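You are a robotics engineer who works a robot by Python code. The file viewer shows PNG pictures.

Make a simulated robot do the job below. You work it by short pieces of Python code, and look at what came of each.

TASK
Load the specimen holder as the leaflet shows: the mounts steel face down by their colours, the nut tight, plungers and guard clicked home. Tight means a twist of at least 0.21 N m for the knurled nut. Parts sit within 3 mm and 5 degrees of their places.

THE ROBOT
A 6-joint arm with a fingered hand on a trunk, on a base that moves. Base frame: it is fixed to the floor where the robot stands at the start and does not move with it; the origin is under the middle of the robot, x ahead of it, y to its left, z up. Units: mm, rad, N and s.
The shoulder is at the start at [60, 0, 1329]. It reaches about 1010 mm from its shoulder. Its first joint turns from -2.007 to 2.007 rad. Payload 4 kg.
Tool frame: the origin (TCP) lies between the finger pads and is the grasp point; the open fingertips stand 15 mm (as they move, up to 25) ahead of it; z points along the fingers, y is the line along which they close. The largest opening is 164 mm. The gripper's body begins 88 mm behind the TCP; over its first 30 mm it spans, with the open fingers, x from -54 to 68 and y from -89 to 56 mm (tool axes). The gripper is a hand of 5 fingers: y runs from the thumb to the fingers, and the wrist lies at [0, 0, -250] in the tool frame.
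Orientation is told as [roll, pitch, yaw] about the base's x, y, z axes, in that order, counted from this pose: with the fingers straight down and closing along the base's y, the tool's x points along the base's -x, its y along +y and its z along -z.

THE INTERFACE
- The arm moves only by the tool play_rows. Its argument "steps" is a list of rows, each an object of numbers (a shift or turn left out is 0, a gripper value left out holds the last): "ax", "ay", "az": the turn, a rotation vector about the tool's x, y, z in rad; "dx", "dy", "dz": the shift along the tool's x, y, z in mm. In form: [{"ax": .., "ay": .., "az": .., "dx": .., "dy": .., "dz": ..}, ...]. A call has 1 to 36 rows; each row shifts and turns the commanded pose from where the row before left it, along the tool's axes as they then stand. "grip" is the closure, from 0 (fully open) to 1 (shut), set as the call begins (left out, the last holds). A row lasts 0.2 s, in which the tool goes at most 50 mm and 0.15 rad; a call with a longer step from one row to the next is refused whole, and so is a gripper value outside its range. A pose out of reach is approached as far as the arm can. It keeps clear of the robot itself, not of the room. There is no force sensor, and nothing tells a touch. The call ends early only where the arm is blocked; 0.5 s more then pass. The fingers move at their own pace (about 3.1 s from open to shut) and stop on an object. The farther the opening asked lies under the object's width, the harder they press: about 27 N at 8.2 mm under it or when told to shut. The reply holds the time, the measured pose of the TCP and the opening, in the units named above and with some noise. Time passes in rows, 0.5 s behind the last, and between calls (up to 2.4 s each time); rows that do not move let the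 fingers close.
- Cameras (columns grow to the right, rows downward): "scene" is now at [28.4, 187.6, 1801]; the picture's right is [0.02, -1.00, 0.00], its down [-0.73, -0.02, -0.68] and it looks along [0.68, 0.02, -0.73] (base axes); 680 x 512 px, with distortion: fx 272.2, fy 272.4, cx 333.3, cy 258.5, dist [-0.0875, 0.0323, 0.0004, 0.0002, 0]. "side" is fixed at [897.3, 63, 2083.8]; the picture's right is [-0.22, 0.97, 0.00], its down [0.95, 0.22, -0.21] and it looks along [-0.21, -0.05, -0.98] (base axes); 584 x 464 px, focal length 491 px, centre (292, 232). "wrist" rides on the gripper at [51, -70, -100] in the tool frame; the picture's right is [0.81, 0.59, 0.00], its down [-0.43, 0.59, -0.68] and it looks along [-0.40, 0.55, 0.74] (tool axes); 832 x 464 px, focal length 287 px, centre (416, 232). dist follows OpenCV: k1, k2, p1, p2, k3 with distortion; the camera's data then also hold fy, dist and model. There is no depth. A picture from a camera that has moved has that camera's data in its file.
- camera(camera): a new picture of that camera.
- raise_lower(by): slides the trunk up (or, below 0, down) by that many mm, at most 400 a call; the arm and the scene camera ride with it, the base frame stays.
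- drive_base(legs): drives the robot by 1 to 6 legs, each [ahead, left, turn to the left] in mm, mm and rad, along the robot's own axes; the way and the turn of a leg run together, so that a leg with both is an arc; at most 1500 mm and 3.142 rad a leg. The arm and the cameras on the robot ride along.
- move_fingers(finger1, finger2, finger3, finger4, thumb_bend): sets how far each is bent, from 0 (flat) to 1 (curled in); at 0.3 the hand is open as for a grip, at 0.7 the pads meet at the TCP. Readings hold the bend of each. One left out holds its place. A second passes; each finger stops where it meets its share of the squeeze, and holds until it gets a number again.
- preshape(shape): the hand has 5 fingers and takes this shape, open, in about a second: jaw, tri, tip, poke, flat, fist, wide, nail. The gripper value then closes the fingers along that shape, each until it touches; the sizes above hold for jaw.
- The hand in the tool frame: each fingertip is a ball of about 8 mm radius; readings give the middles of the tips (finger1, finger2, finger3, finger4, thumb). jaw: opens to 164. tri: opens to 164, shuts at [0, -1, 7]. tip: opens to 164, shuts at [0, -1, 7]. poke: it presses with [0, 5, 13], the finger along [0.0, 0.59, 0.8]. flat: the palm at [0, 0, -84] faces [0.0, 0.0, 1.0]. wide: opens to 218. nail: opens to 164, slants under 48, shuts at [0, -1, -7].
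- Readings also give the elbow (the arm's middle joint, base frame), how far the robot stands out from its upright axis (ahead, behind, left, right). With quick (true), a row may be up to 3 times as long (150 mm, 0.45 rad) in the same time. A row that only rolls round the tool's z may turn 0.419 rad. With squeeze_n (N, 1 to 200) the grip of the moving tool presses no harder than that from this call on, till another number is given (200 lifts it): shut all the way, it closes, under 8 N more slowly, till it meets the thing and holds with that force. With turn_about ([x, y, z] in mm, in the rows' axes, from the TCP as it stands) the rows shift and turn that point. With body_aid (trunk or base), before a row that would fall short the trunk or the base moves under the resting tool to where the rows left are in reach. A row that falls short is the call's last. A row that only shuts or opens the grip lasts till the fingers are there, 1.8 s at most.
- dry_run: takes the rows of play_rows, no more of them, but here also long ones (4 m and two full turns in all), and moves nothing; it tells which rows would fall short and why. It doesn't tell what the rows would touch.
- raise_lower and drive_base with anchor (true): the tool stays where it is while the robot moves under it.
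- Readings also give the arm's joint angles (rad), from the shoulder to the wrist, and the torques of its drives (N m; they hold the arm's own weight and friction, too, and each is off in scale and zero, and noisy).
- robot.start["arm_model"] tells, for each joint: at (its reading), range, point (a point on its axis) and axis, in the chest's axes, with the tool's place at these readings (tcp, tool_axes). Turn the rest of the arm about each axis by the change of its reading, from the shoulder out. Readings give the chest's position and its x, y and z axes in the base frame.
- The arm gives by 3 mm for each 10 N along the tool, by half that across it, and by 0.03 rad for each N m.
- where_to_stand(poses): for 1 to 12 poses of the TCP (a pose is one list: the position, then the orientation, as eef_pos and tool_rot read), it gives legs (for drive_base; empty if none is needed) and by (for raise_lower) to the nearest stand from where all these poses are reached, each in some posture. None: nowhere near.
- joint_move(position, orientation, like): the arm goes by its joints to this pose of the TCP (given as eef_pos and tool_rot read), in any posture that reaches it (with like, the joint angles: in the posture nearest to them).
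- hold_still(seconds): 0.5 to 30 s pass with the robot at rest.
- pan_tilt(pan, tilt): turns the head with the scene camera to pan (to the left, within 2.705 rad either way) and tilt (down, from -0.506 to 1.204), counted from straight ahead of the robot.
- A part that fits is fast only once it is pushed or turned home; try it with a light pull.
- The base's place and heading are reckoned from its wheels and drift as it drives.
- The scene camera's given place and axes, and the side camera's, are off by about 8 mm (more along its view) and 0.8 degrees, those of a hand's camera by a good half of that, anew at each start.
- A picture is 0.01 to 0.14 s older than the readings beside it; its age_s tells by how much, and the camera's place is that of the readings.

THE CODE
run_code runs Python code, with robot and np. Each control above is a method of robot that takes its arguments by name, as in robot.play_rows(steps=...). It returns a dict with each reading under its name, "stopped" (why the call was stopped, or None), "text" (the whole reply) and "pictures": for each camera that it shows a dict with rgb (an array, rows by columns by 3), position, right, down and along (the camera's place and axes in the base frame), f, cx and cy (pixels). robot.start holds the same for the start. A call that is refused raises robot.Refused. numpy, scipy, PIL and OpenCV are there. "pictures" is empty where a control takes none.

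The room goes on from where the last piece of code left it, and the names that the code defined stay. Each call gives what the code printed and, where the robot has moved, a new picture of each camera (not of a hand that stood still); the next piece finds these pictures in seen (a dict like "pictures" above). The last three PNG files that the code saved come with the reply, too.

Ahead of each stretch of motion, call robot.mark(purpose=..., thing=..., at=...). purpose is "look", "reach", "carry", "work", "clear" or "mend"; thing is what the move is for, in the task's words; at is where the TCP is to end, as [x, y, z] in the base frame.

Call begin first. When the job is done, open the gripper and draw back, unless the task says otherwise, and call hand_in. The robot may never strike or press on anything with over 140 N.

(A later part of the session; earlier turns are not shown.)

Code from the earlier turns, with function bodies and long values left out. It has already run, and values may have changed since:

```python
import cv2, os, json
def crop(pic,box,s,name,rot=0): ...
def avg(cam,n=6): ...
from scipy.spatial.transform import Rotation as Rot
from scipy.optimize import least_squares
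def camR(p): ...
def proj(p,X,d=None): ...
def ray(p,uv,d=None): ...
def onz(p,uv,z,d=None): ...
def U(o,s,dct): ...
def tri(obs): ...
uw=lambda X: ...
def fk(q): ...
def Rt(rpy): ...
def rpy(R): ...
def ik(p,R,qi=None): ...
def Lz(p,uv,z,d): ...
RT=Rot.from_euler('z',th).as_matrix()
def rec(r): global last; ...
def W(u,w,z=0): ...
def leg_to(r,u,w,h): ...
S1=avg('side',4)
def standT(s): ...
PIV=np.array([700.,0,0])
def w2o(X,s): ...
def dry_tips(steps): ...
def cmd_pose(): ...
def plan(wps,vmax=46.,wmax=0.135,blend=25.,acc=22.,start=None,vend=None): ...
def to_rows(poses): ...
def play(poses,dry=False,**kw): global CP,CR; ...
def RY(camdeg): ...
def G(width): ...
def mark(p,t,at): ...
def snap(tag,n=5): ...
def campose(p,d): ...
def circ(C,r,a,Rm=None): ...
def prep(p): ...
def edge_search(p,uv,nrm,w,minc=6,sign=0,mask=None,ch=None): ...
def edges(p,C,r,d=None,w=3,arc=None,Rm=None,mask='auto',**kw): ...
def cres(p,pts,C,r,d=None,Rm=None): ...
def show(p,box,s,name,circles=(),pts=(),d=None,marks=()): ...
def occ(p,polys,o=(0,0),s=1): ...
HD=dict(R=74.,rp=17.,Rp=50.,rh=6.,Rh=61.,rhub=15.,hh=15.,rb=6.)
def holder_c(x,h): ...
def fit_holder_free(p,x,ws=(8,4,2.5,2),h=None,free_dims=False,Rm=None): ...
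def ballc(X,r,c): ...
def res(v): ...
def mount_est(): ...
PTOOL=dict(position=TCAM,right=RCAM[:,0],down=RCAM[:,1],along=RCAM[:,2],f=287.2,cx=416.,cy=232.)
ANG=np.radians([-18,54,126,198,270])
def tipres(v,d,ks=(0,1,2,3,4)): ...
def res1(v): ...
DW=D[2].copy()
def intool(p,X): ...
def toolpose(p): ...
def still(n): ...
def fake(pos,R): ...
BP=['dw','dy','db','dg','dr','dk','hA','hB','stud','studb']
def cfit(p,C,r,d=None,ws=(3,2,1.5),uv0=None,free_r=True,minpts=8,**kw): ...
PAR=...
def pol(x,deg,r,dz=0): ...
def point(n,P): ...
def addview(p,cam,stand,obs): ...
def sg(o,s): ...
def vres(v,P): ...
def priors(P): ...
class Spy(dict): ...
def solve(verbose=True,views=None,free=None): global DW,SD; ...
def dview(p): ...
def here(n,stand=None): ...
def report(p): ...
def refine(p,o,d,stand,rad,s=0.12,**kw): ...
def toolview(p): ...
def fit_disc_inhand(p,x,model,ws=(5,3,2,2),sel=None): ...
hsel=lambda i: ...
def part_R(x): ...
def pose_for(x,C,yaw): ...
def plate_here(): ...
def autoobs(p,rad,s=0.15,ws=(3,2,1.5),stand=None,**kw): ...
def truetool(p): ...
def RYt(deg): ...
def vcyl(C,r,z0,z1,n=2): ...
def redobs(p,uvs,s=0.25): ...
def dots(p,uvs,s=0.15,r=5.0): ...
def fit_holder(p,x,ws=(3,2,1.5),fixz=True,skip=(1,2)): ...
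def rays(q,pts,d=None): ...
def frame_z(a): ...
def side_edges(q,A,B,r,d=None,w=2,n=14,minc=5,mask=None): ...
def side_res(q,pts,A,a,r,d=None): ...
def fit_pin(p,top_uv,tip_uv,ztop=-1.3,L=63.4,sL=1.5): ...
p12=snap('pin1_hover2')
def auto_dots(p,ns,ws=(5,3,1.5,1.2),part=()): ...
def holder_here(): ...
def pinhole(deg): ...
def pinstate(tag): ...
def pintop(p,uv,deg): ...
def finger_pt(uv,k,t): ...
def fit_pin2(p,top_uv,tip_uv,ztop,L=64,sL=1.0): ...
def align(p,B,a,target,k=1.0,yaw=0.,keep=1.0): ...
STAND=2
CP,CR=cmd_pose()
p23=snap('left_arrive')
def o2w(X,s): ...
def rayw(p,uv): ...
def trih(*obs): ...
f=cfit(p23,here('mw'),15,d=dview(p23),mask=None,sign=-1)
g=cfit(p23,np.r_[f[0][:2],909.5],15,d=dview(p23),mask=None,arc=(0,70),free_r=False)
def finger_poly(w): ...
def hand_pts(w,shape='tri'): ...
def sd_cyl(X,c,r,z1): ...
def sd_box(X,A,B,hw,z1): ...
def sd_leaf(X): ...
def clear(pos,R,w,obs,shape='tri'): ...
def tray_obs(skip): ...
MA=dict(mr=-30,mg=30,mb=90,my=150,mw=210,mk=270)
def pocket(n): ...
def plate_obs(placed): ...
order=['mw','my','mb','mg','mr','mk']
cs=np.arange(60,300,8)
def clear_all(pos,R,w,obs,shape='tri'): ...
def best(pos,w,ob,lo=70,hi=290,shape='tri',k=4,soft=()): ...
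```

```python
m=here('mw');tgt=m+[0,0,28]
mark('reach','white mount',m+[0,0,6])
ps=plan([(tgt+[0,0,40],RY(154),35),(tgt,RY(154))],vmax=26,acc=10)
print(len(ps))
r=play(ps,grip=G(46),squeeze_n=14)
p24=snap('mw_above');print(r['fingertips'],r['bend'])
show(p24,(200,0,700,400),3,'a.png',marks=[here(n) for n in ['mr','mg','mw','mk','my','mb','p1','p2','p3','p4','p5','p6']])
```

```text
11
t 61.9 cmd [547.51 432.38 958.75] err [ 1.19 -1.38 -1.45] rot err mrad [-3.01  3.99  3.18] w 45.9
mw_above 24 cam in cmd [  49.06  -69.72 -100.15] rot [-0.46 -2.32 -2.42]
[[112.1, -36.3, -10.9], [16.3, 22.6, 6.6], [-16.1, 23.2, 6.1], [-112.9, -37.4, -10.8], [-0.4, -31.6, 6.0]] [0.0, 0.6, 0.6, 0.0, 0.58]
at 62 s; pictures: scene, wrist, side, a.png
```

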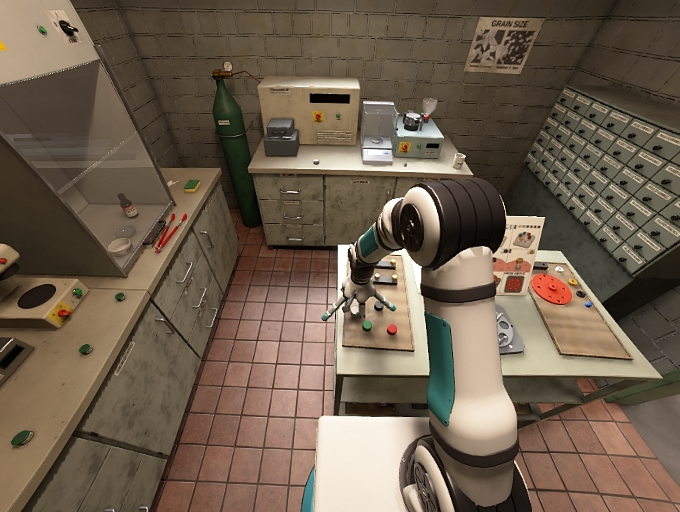

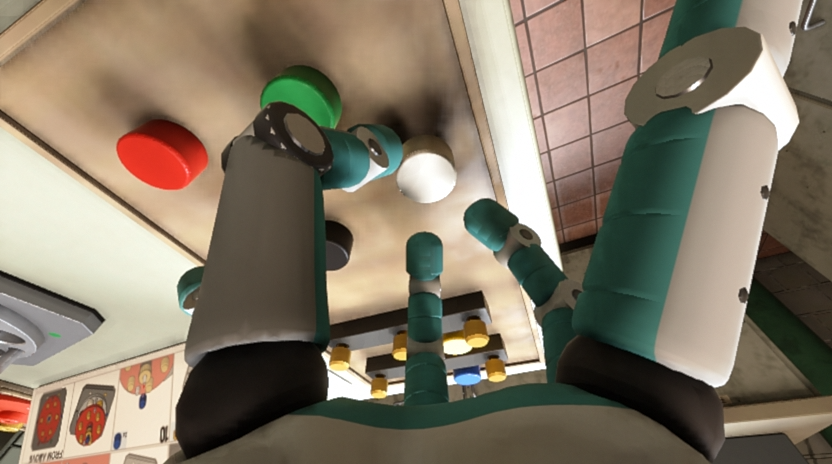

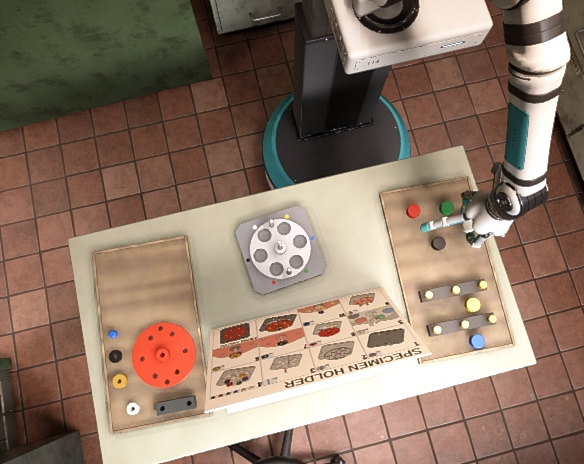

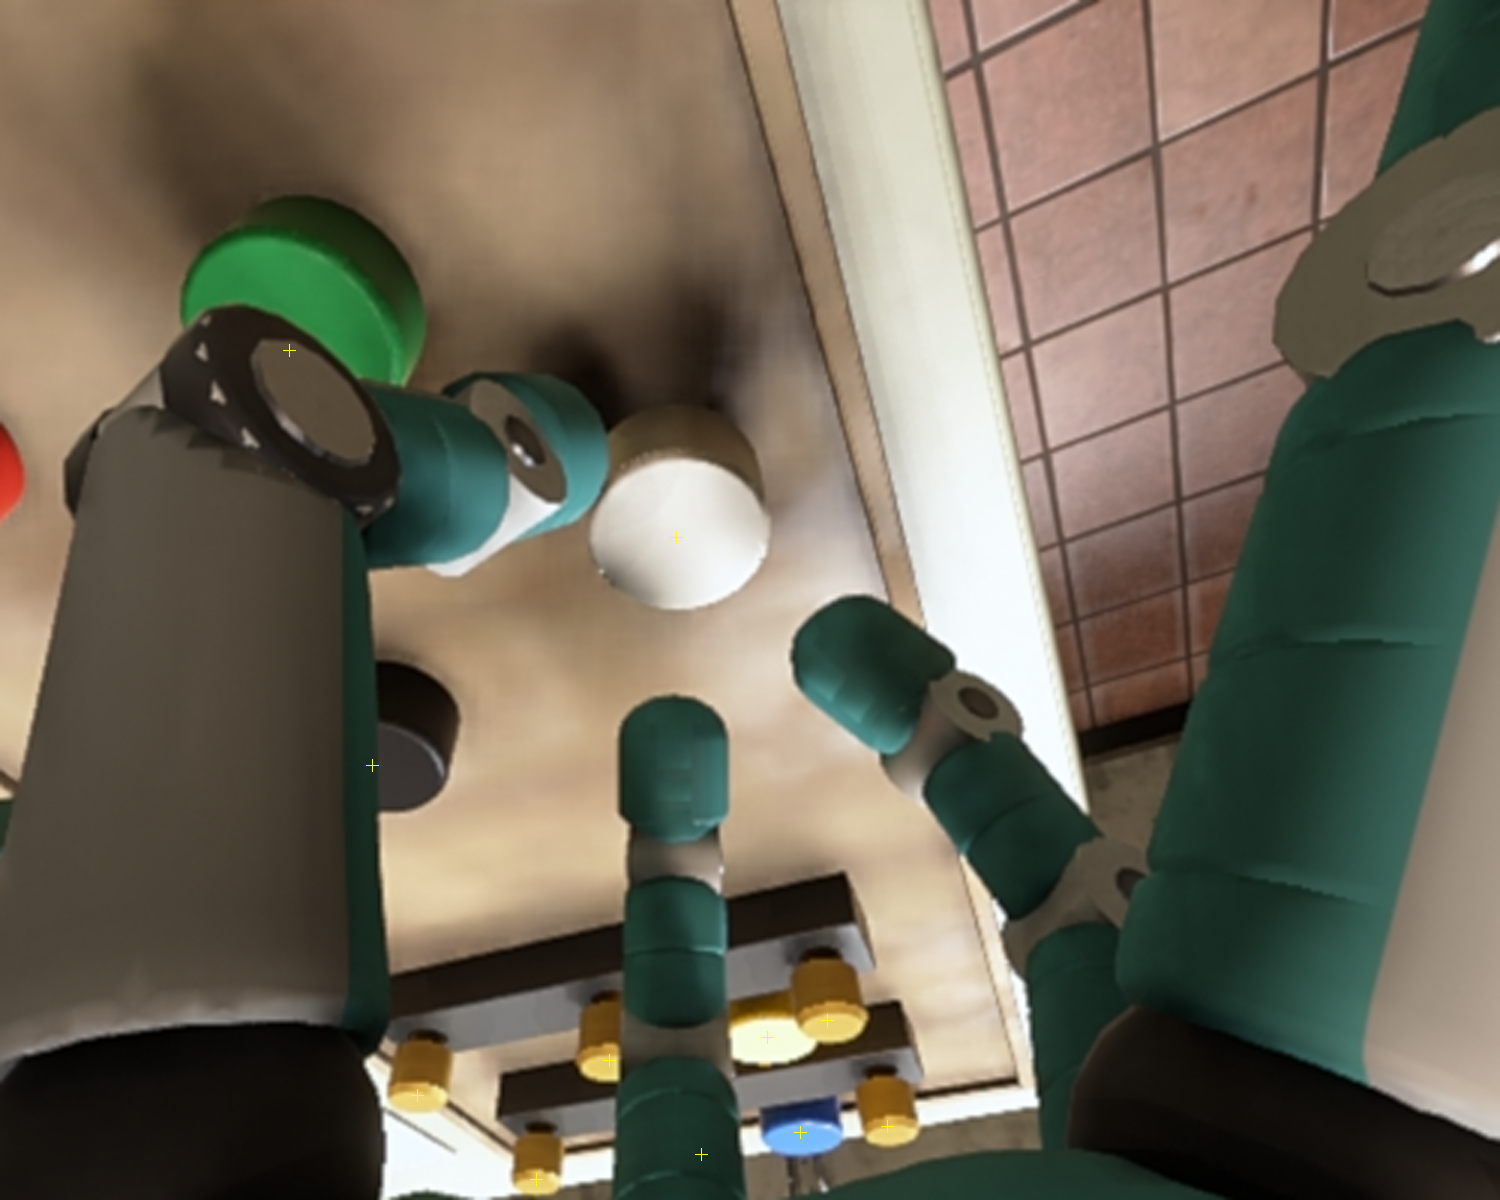

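```python
def finger_poly(w):
    if w is None: return np.array([[46,-92],[81,-54],[104,-27],[118,-7.]])
    f=lambda a,b,c:np.interp(w,[2,45,164],[a,b,c])
    return np.array([[46,-92],[f(41,60,74),f(-39,-39,-47)],[f(25,46.5,85),f(-9.5,-8.5,-13)],[w/2+8,11]])
def fit_cyl(q,C,r,h,d=None,up=(0,0,1.),ch=0.8,ws=(5,3,1.5,1.5),free=(),mask='auto',toparc=(95,180),botarc=(0,85),chv=None,pz=None):
    "silhouette of an upright cylinder; C is the middle of its top face. free: any of z, r, h, tilt"
    d=DW if d is None else d;up=np.array(up,float);R0_=frame_z(up)
    x=np.r_[C,r,h,0,0];idx=[0,1]+[i for k,ii in dict(z=[2],r=[3],h=[4],tilt=[5,6]).items() if k in free for i in ii]
    def geo(x):
        Rm=R0_@Rot.from_rotvec([x[5],x[6],0]).as_matrix();a=Rm[:,2];return x[:3]-a*ch,x[:3]-a*(x[4]-ch),x[3],Rm,a
    prep(q);mk=(q['teal']|q.get('occ',False)) if isinstance(mask,str) else mask
    for w in ws:
        T,B,rr,Rm,a=geo(x)
        kw=dict(ch=chv,sign=1) if chv is not None else {}
        E=[edges(q,T,rr,d,w=w,arc=toparc,Rm=Rm,mask=mk,minc=5,**kw),edges(q,B,rr,d,w=w,arc=botarc,Rm=Rm,mask=mk,minc=5,**kw),side_edges(q,T,B,rr,d,w=w,n=12,mask=mk)]
        def res(v):
            y=x.copy();y[idx]=v;T,B,rr,Rm,a=geo(y)
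            return np.r_[cres(q,E[0],T,rr,d,Rm),cres(q,E[1],B,rr,d,Rm),side_res(q,E[2],T,a,rr,d),[] if pz is None else (y[2]-pz[0])/pz[1],y[5:]/0.03]
        s=least_squares(res,x[idx],loss='cauchy',f_scale=max(0.4,w/5),x_scale=np.array([1,1,1,1,1,.02,.02])[idx]);x[idx]=s.x
    T,B,rr,Rm,a=geo(x)
    return dict(C=x[:3].copy(),r=x[3],h=x[4],a=a,E=E,circles=[(T,rr,Rm),(B,rr,Rm)],e=float(np.median(np.abs(s.fun))),uv=tuple(proj(q,x[:3],d)[0]),n=[len(e) for e in E])
f=fit_cyl(p24,here('mw'),16,20,free=('r','h'));print({k:f[k] for k in('C','r','h','e','n')})
g=fit_cyl(p24,here('mr'),16,20,free=('r','h'),chv=(-1,.7,.3));print({k:g[k] for k in('C','r','h','e','n')})
show(p24,(380,115,480,215),10,'a.png',f['circles'],f['E'])
show(p24,(105,105,225,205),8,'b.png',g['circles'],g['E'])
addview(p24,'DW',2,{'mw':(*f['uv'],0.2),'mr':(*g['uv'],0.3),**sg(U((200,0),3,dict(p1=(418,1098),p3=(832,1025),p4=(537,1184),p6=(889,1133),mb=(802,1140))),0.4)})
solve();report(p24);o_,R=truetool(p24);print('true-cmd',o_-CP,R.T@(here('mw')-o_),here('mw'))
```

```text
{'C': array([548.19, 433.12, 930.75]), 'r': np.float64(15.627315489212728), 'h': np.float64(21.52076470368522), 'e': 0.2141335179394539, 'n': [51, 27, 16]}
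{'C': array([541.51, 294.93, 930.72]), 'r': np.float64(15.883985930430091), 'h': np.float64(18.956388832637508), 'e': 0.21274041454119852, 'n': [43, 41, 24]}
rms 0.5974625093276972 it 9 DW [-3.48  2.94  1.39] [-6.09 -3.05  2.36] sd [0.42 2.54 2.67] cam [  45.19  -69.6  -102.03]
dims [81.94 60.88 49.92 91.31 14.12 11.9 ]
mw_above {'mw': (0.0, -0.0), 'mr': (0.0, 0.0), 'p1': (0.0, 0.4), 'p3': (-0.2, 0.0), 'p4': (0.0, -0.0), 'p6': (0.1, -0.2), 'mb': (-0.0, -0.3)} (array([-0.24, -0.43,  0.77]), array([ 2.05, -0.72, -1.42]))
true-cmd [ 0.74 -0.62 -1.94] [ 1.35 -0.2  25.48] [547.23 432.66 931.33]
at 62 s; pictures: a.png, b.png
```

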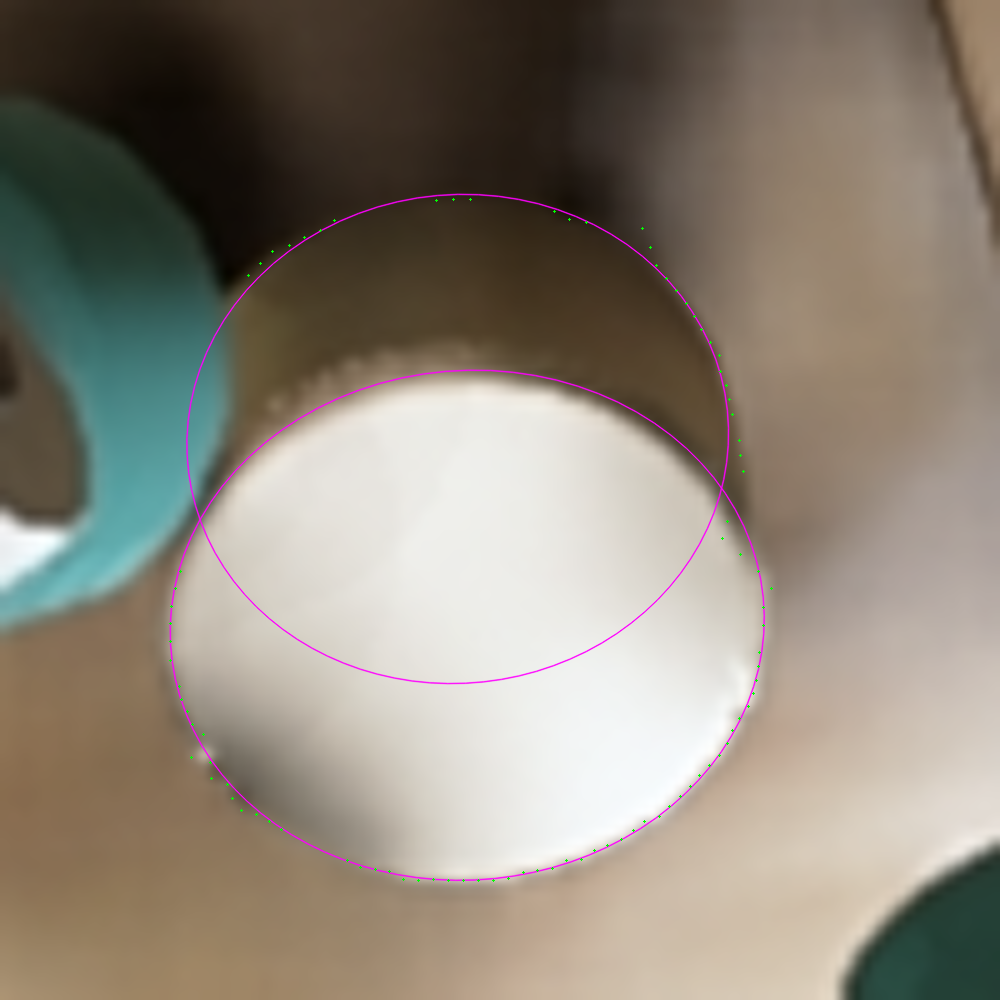

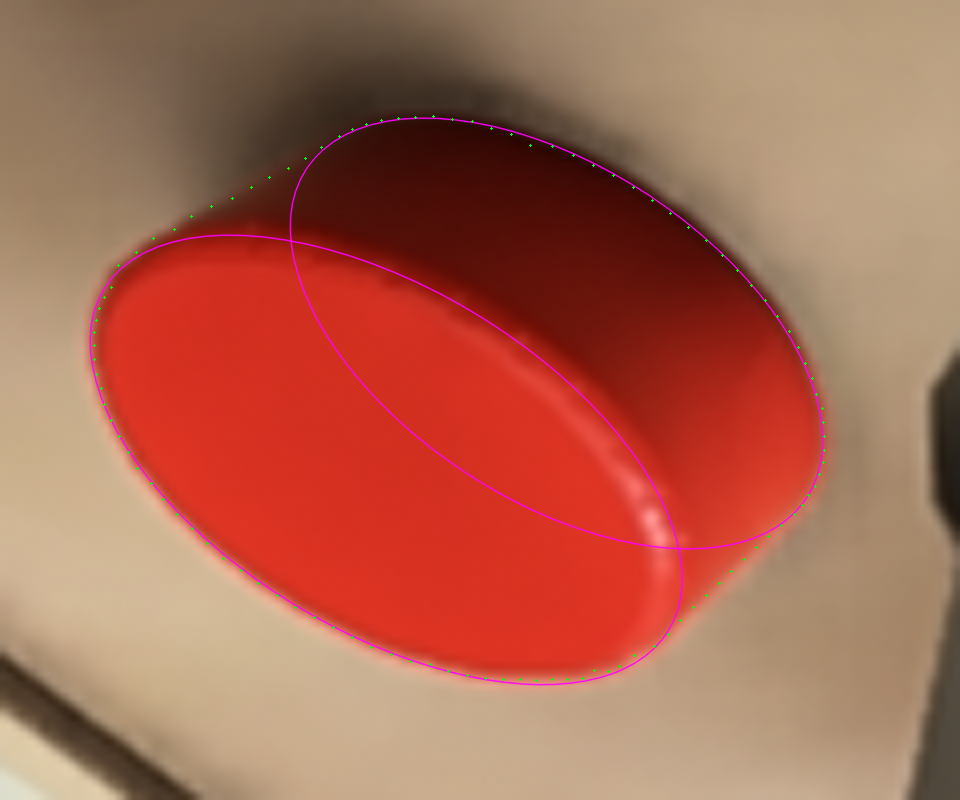

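```python
MR=15.85
tgt=here('mw')+[0,0,6]-(o_-CP)*0.8
r=play(plan([(tgt+[0,0,9],CR),(tgt,CR)],acc=9,blend=5),grip=G(40))
p25=snap('mw_at')
def measure_part(p,n,r,h,**kw):
    f=fit_cyl(p,here(n),r,h,**kw);addview(p,'DW',STAND,{n:(*f['uv'],0.25)});return f
f=measure_part(p25,'mw',MR,20,ch=1.3);g=measure_part(p25,'mr',MR,20,ch=1.3,chv=(-1,.7,.3))
solve(False);report(p25);o_,R=truetool(p25);e=R.T@(here('mw')-o_);print('true-cmd',o_-CP,e,f['e'],f['n'])
show(p25,(330,110,620,360),4,'a.png',f['circles'],f['E'],d=DW)
```

```text
t 63.0 cmd [546.64 433.16 938.88] err [ 0.06 -0.66 -0.18] rot err mrad [-3.01  3.99  3.18] w 38.9
mw_at 25 cam in cmd [  49.2   -70.53 -100.72] rot [ 2.57 -3.27 -3.06]
mw_at {'mw': (-0.0, 0.0), 'mr': (0.0, -0.0)} (array([ 0.23, -0.18,  0.6 ]), array([0.03, 0.32, 0.87]))
true-cmd [ 0.1  -0.58 -1.05] [-0.18  0.14  6.26] 0.23906652346953783 [61, 20, 21]
at 63 s; pictures: scene, wrist, side, a.png
```

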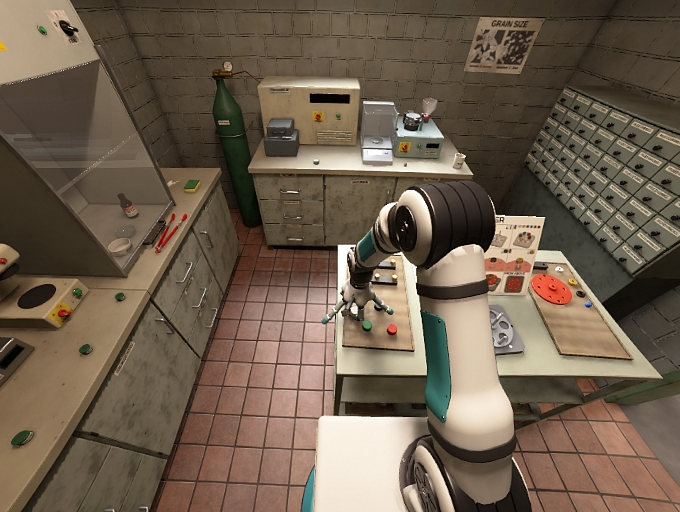

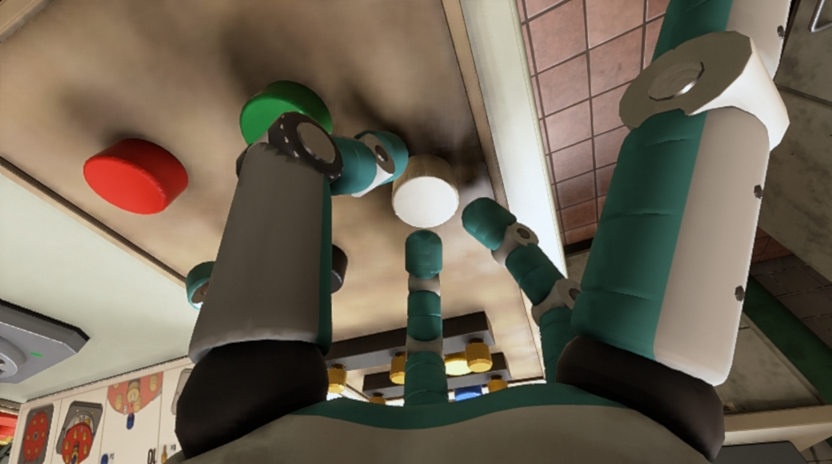

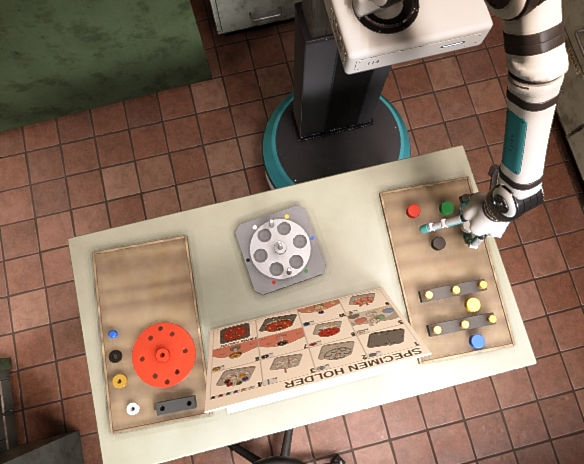

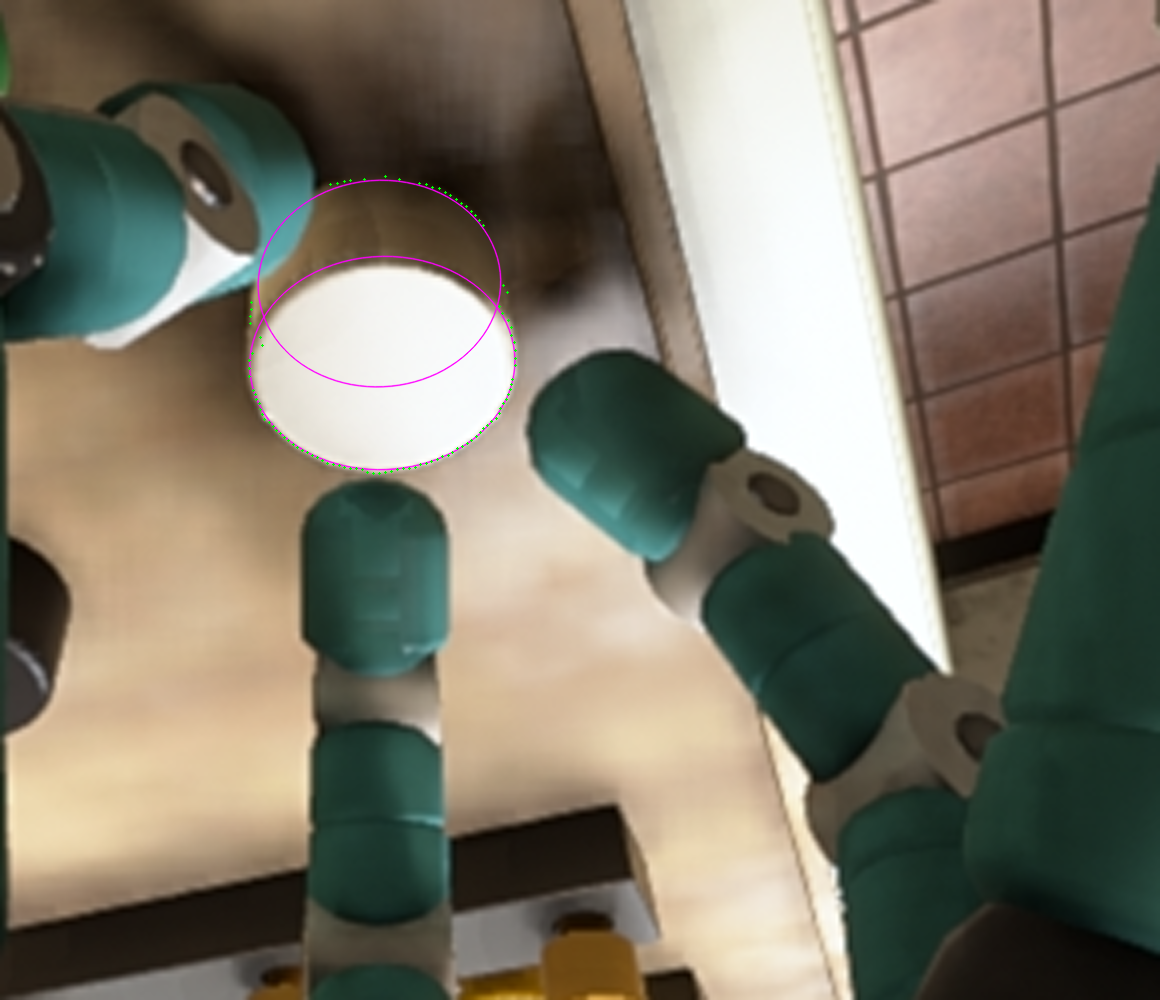

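```python
for t in (7,8,9,10,11): print(t,'DIP f2',finger_pt((523.3,233.3),1,t),'thumb',finger_pt((381.5,153.5),4,t),'PIP f2',finger_pt((575,294),1,t),'thumb',finger_pt((316,140),4,t))
r=play(still(1),grip=G(20));print(r['fingertips'],r['bend'])
p26=snap('mw_gripped');q=toolview(p26)
f=fit_cyl(q,np.array([0,0,6.]),MR,20,up=(0,0,-1),ch=1.0,free=('z',),pz=(6.2,1.0),ws=(3,2,1.5));print(f['C'],f['e'],f['n'])
show(q,(330,110,560,310),5,'a.png',f['circles'],f['E'])
```

```text
7 DIP f2 (44.3, -6.5) thumb (37.7, -9.9) PIP f2 (57.9, -36.7) thumb (58.7, -35.4)
8 DIP f2 (43.3, -7.9) thumb (38.6, -12.4) PIP f2 (56.7, -37.6) thumb (59.0, -37.1)
9 DIP f2 (42.2, -9.2) thumb (39.4, -14.8) PIP f2 (55.4, -38.5) thumb (59.3, -38.9)
10 DIP f2 (41.2, -10.6) thumb (40.3, -17.2) PIP f2 (54.2, -39.4) thumb (59.6, -40.6)
11 DIP f2 (40.1, -12.0) thumb (41.1, -19.6) PIP f2 (53.0, -40.4) thumb (59.9, -42.4)
t 64.5 cmd [546.64 433.16 938.88] err [-0.04 -0.76 -0.18] rot err mrad [-3.01  3.99  3.18] w 27.6
[[101.2, -32.6, -1.2], [11.9, 18.2, 7.6], [-12.5, 17.4, 6.9], [-101.5, -33.1, -1.1], [-0.3, -21.4, 5.6]] [0.16, 0.63, 0.64, 0.15, 0.63]
mw_gripped 26 cam in cmd [  49.26  -70.61 -100.72] rot [ 2.7  -3.32 -3.07]
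[-0.46  1.01  6.74] 0.22594573246091304 [43, 35, 17]
at 64 s; pictures: scene, wrist, side, a.png
```

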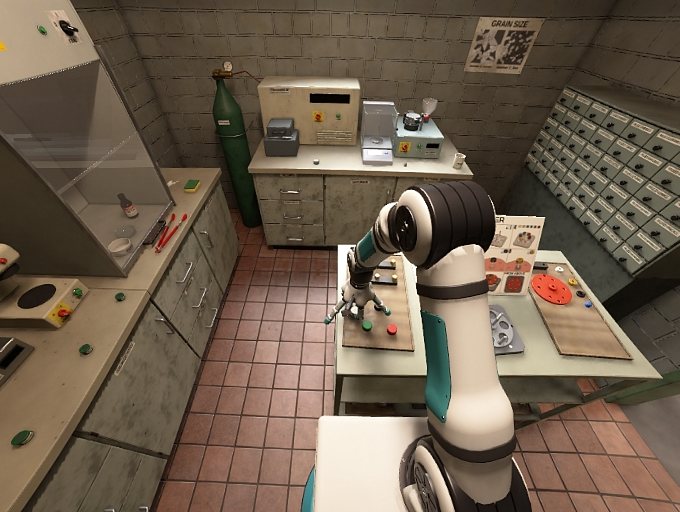

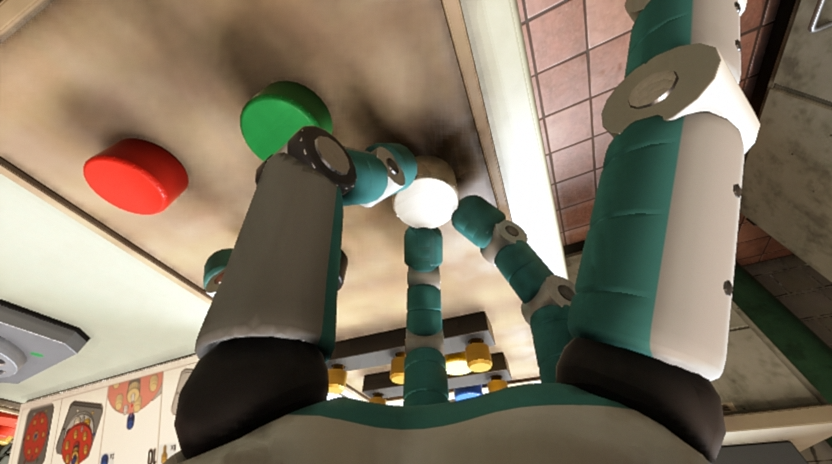

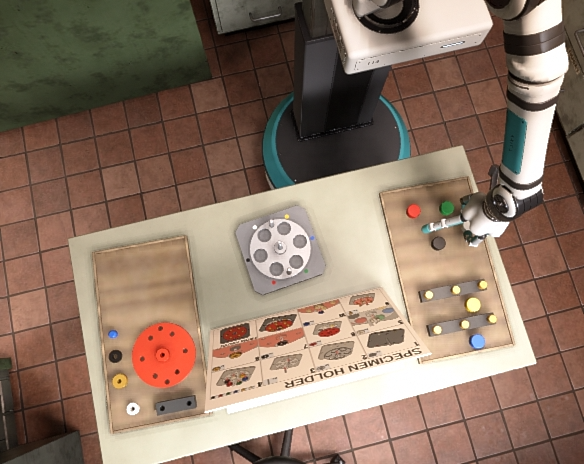

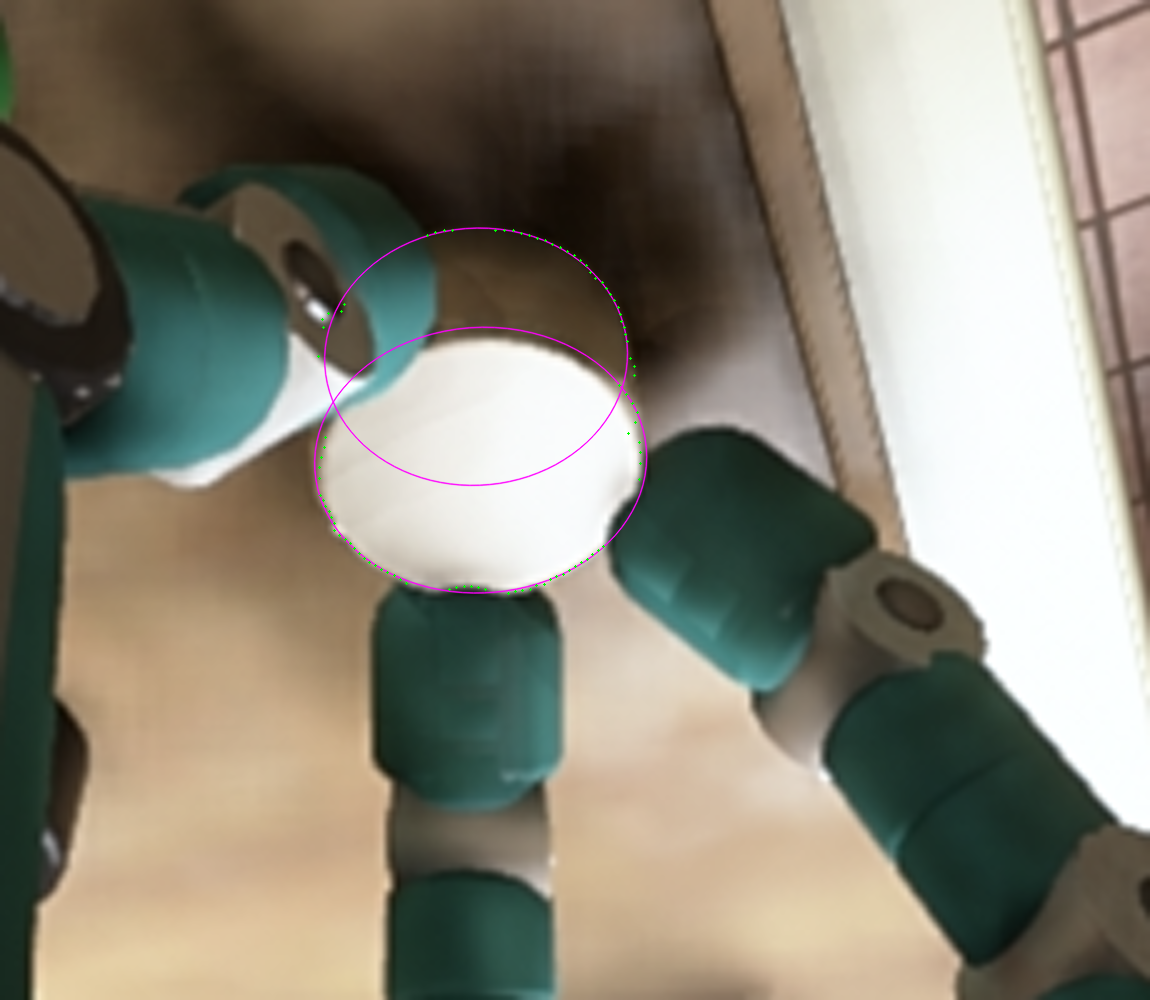

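```python
INH=f['C'].copy()
def carry_to(tgt,c,via=(),ztr=1048,first=25):
    up=plan([(CP+[0,0,first],CR)],vmax=14,acc=7,vend=40) if first else [(CP,CR)]
    a=uw(CP);b=uw(tgt)
    wps=[(np.r_[CP[:2],min(ztr,CP[2]+75)],CR,35)]+list(via)+[(np.r_[tgt[:2],ztr+6],RY(c),22),(tgt,RY(c))]
    ps=(up if first else [])+plan(wps,start=up[-1],acc=22,vend=11)
    return ps
def path_check(ps,w,ob,held=None):
    "least clearance along the rows, with the arm's lag as a moving mean"
    P_=np.array([CP]+[p[0] for p in ps]);Rs=[CR]+[p[1] for p in ps];worst={}
    for i in range(1,len(P_)):
        for t in (0.33,0.66,1):
            pos=P_[i-1]*(1-t)+P_[i]*t;R=Rs[i-1]@Rot.from_rotvec(t*Rot.from_matrix(Rs[i-1].T@Rs[i]).as_rotvec()).as_matrix()
            d=clear_all(pos,R,w,ob)
            if held is not None:
                X=pos+circ([0,0,held[1]],held[0],np.linspace(0,6.28,16))@R.T
                d={n:min(v,round(float(ob[n](X).min()),1)) for n,v in d.items()}
            for n,v in d.items():
                if v<worst.get(n,(99,))[0]: worst[n]=(v,i)
    print(len(ps),'rows; least clearances',sorted(worst.items(),key=lambda t:t[1])[:6])
IDLE=0.16
def finger_poly(w):
    if w is None:
        t=IDLE/0.3;return np.array([[46,-92],[81,-54],[104,-27],[118,-7.]])*(1-t)+t*np.array([[46,-92],[74,-47],[85,-13],[93,12.]])
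    f=lambda a,b,c:np.interp(w,[2,45,164],[a,b,c])
    return np.array([[46,-92],[f(41,60,74),f(-39,-39,-47)],[f(25,46.5,85),f(-9.5,-8.5,-13)],[w/2+8,11]])
def allobs(gone,placed): return {**tray_obs(gone),**{('P'+k if k[0]=='m' else k):v for k,v in plate_obs(placed).items()}}
tgt=pocket('mw')+[0,0,26.7+4.5]
ps=carry_to(tgt,180,via=[(W(600,-170,1050),RY(178),60)])
path_check(ps,32,allobs(['mw'],[]),held=(16,27))
print(np.array([uw(p[0]) for p in ps]))
```

```text
20 rows; least clearances [('hA', (10.4, 18)), ('hub', (10.9, 20)), ('stud', (15.2, 18)), ('mg', (16.2, 1)), ('mk', (18.0, 1)), ('mr', (30.9, 1))]
[[ 683.38  139.4   942.86]
 [ 683.38  139.4   952.52]
 [ 683.38  139.4   963.88]
 [ 683.38  139.4   978.72]
 [ 680.37  128.23 1010.68]
 [ 669.2    86.79 1020.02]
 [ 657.74   44.27 1024.99]
 [ 646.28    1.75 1029.95]
 [ 634.82  -40.77 1034.91]
 [ 623.37  -83.29 1039.88]
 [ 612.05 -125.86 1044.77]
 [ 602.88 -169.04 1048.55]
 [ 596.57 -212.83 1050.86]
 [ 592.6  -256.95 1051.97]
 [ 588.84 -301.1  1052.97]
 [ 585.28 -342.88 1045.98]
 [ 584.98 -346.37 1009.53]
 [ 584.98 -346.37  983.03]
 [ 584.98 -346.37  967.14]
 [ 584.98 -346.37  961.84]]
at 64 s; pictures: none, as the robot has not moved
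```

```python
mark('carry','white mount',pocket('mw')+[0,0,19])
r=play(ps);print(r['fingertips'],r['bend'])
p27=snap('mw_hover')
show(p27,(260,20,620,320),4,'a.png',[(pocket('mw'),17.1),(pocket('my'),17.1),(pocket('mb'),17.1)],marks=[here(n) for n in BP])
```

```text
t 69.5 cmd [678.37 -44.65 961.84] err [ 0.73 -2.15  1.06] rot err mrad [ 0.46  0.89 -1.61] w 28.3
[[88.9, -29.1, 5.3], [12.9, 16.5, 6.3], [-12.5, 16.6, 6.0], [-89.0, -28.6, 5.0], [-0.3, -21.4, 5.6]] [0.27, 0.64, 0.64, 0.27, 0.63]
mw_hover 27 cam in cmd [  48.42  -72.86 -102.26] rot [-0.67 -4.35  0.24]
at 70 s; pictures: scene, wrist, side, a.png
```

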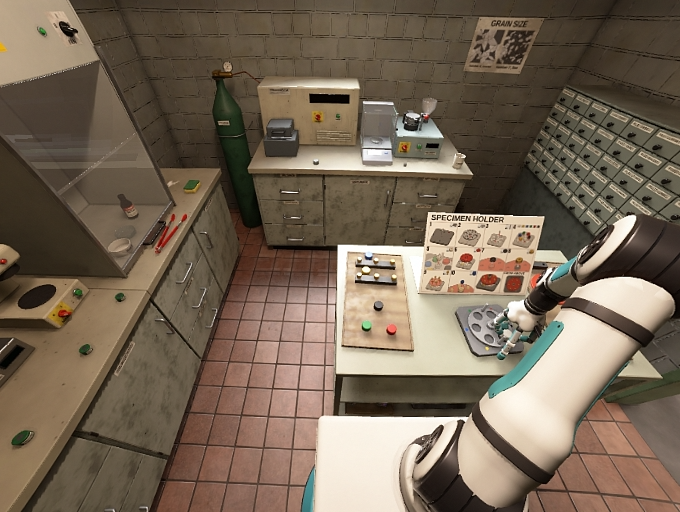

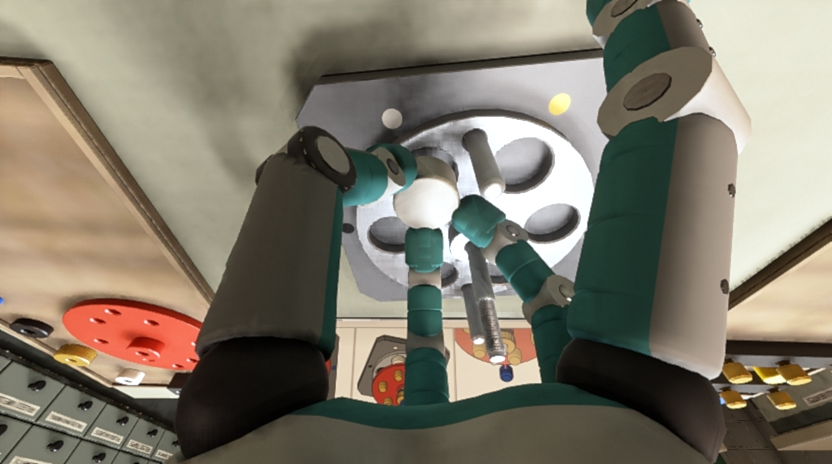

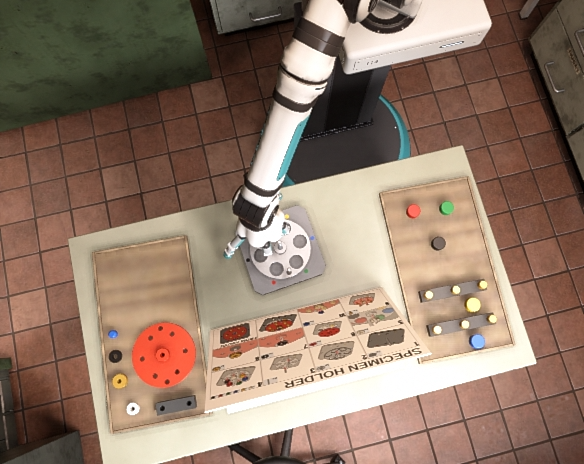

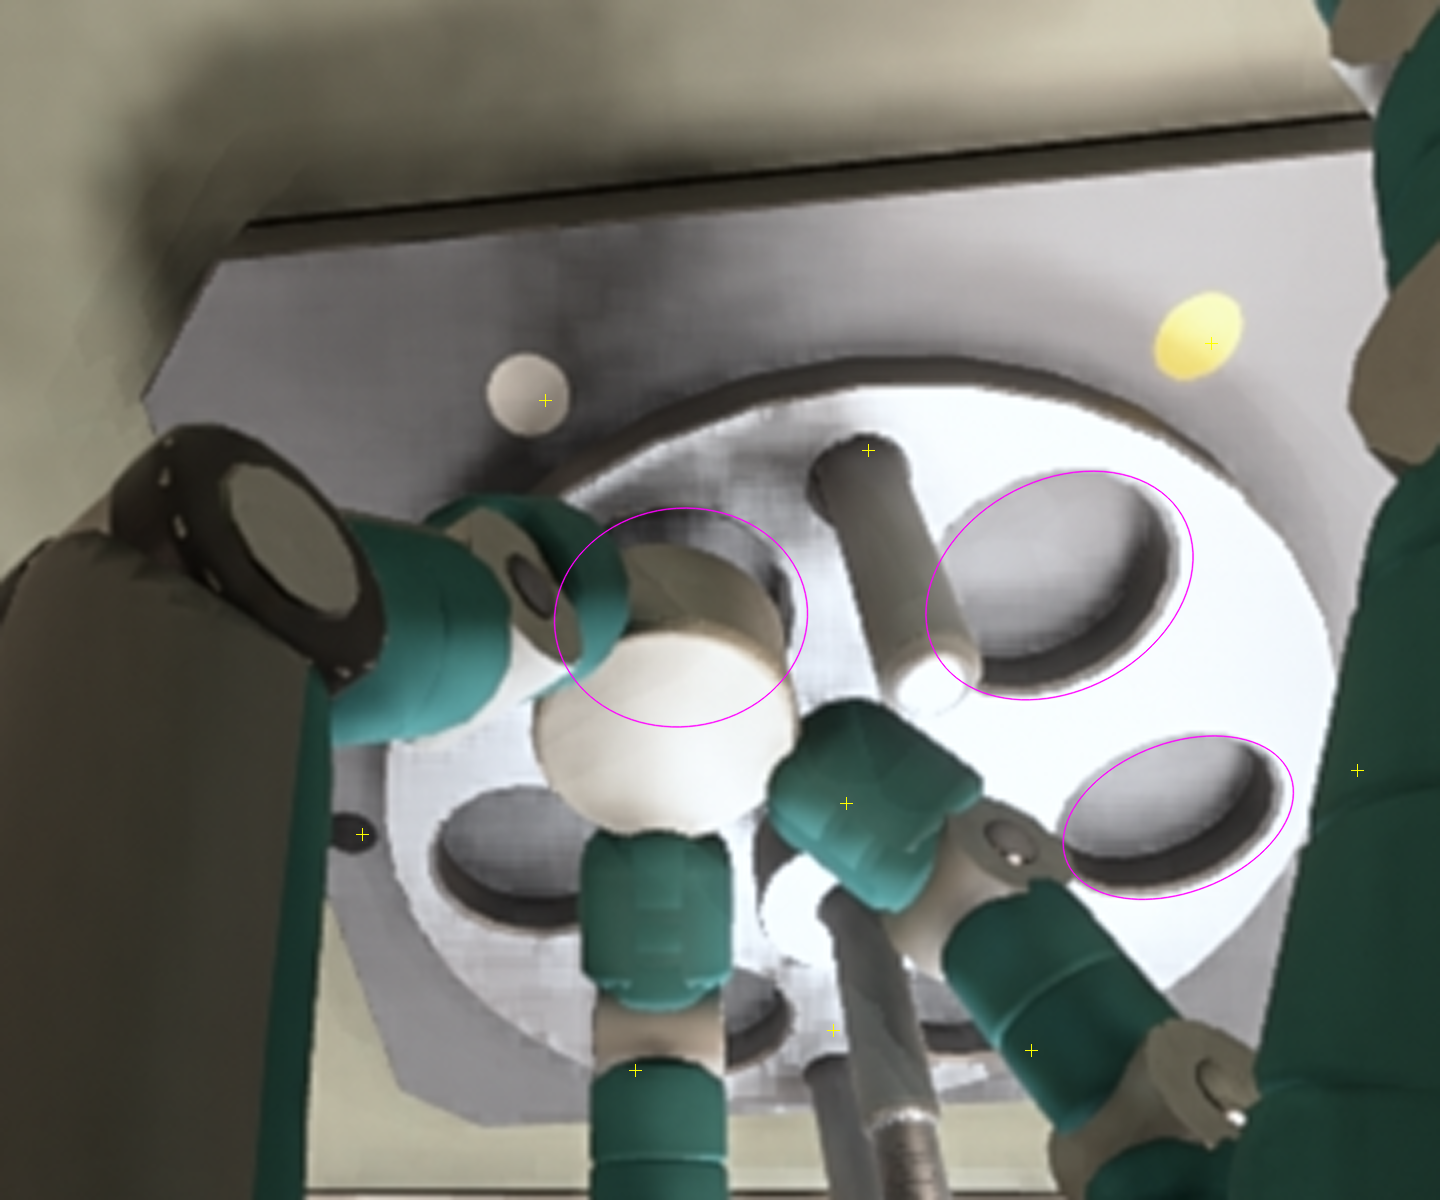

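```python
o=dots(p27,dict(dw=(392,118.7),dy=(559.5,104),dk=(348,228),stud=(498,359)));o['dk']=(*o['dk'][:2],0.3)
addview(p27,'DW',2,o);solve();report(p27)
def hand_mask(p,w,idle,extra=()):
    global IDLE
    IDLE,old=idle,IDLE;m=np.zeros((464,832),np.uint8);c,Rc=campose(PTOOL,DW)
    for k in range(5):
        pl=finger_poly(None if(SHAPE=='tri' and k in(0,3)) else w);e=np.array([np.cos(ANG[k]),np.sin(ANG[k])])
        for j,r in enumerate((13,12,11.3)):
            for t in np.linspace(0,1,12):
                q=pl[j]+(pl[j+1]-pl[j])*t;X=np.r_[e*q[0],q[1]];C,r_,Rm=ballc(X,r,c)
                Y=circ(C,r_,np.linspace(0,6.283,20),Rm)
                if ((Y-c)@Rc[:,2]).min()>3: cv2.fillPoly(m,[np.clip(proj(PTOOL,Y,DW),-3000,3000).astype(np.int32)],1)
    IDLE=old;return m>0
def cyl_mask(p,C,r,z0,d,grow=1.0):
    a=np.linspace(0,6.283,24);q=np.vstack([proj(p,circ(np.r_[C[:2],z],r+grow,a),d) for z in (z0,C[2])])
    m=np.zeros((464,832),np.uint8);cv2.fillPoly(m,[cv2.convexHull(np.clip(q,-3000,3000).astype(np.int32))],1);return m>0
SHAPE='tri'
def plate_mask(p,placed=()):
    d=dview(p);PL=plate_here();m=cyl_mask(p,PL[:3]+[0,0,92],5,PL[2]+24,d)|cyl_mask(p,PL[:3]+[0,0,24.2],14.7,PL[2]+10,d)
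    for n in('hA','hB'): m|=cyl_mask(p,here(n)+[0,0,54],5.5,PL[2]+10,d,1.5)
    for n in placed: m|=cyl_mask(p,pocket(n)+[0,0,10],16.5,PL[2]+10,d,1.5)
    return m
hm_=hand_mask(p27,30,0.27);p27['occ']=hm_
q=toolview(p27)
f=fit_cyl(q,INH,MR,20,up=(0,0,-1),ch=1.0,free=('z','tilt'),pz=(INH[2],1.0),ws=(2,1.5,1.5));print(f['C'],np.degrees(f['a'][:2]),f['e'],f['n'])
p27['occ']=hm_|plate_mask(p27)|cyl_mask(q,f['C']+[0,0,20],16,f['C'][2],DW)
x1,h,E=fit_holder(p27,holder_here(),fixz=False,skip=(1,2,3,4));PL=plate_here();print(x1-PL,np.degrees(x1[3]-PL[3]),h['rp'],h['R'])
show(p27,(320,80,620,320),4,'a.png',holder_c(x1,h),E,d=dview(p27))
show(q,(380,135,480,240),10,'b.png',f['circles'],f['E'])
```

```text
poor stud 0.3692768260654221
rms 0.5961400542360978 it 9 DW [-3.47  2.82  1.68] [-6.11 -3.17  2.74] sd [0.42 2.54 2.67] cam [  45.14  -69.51 -101.73]
dims [81.98 60.9  49.93 91.35 14.12 11.91]
mw_hover {'dw': (-0.0, -0.0), 'dy': (0.0, 0.0), 'dk': (0.5, 0.1), 'stud': (-0.1, 0.0)} (array([0.81, 0.  , 0.65]), array([0.07, 1.22, 0.98]))
[-0.64  1.22  6.74] [-0.84 -0.16] 0.183572385477349 [19, 27, 9]
[0.32 0.24 9.76 0.01] 0.5888735568965929 16.933983255834608 72.42280321584943
at 70 s; pictures: a.png, b.png
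```

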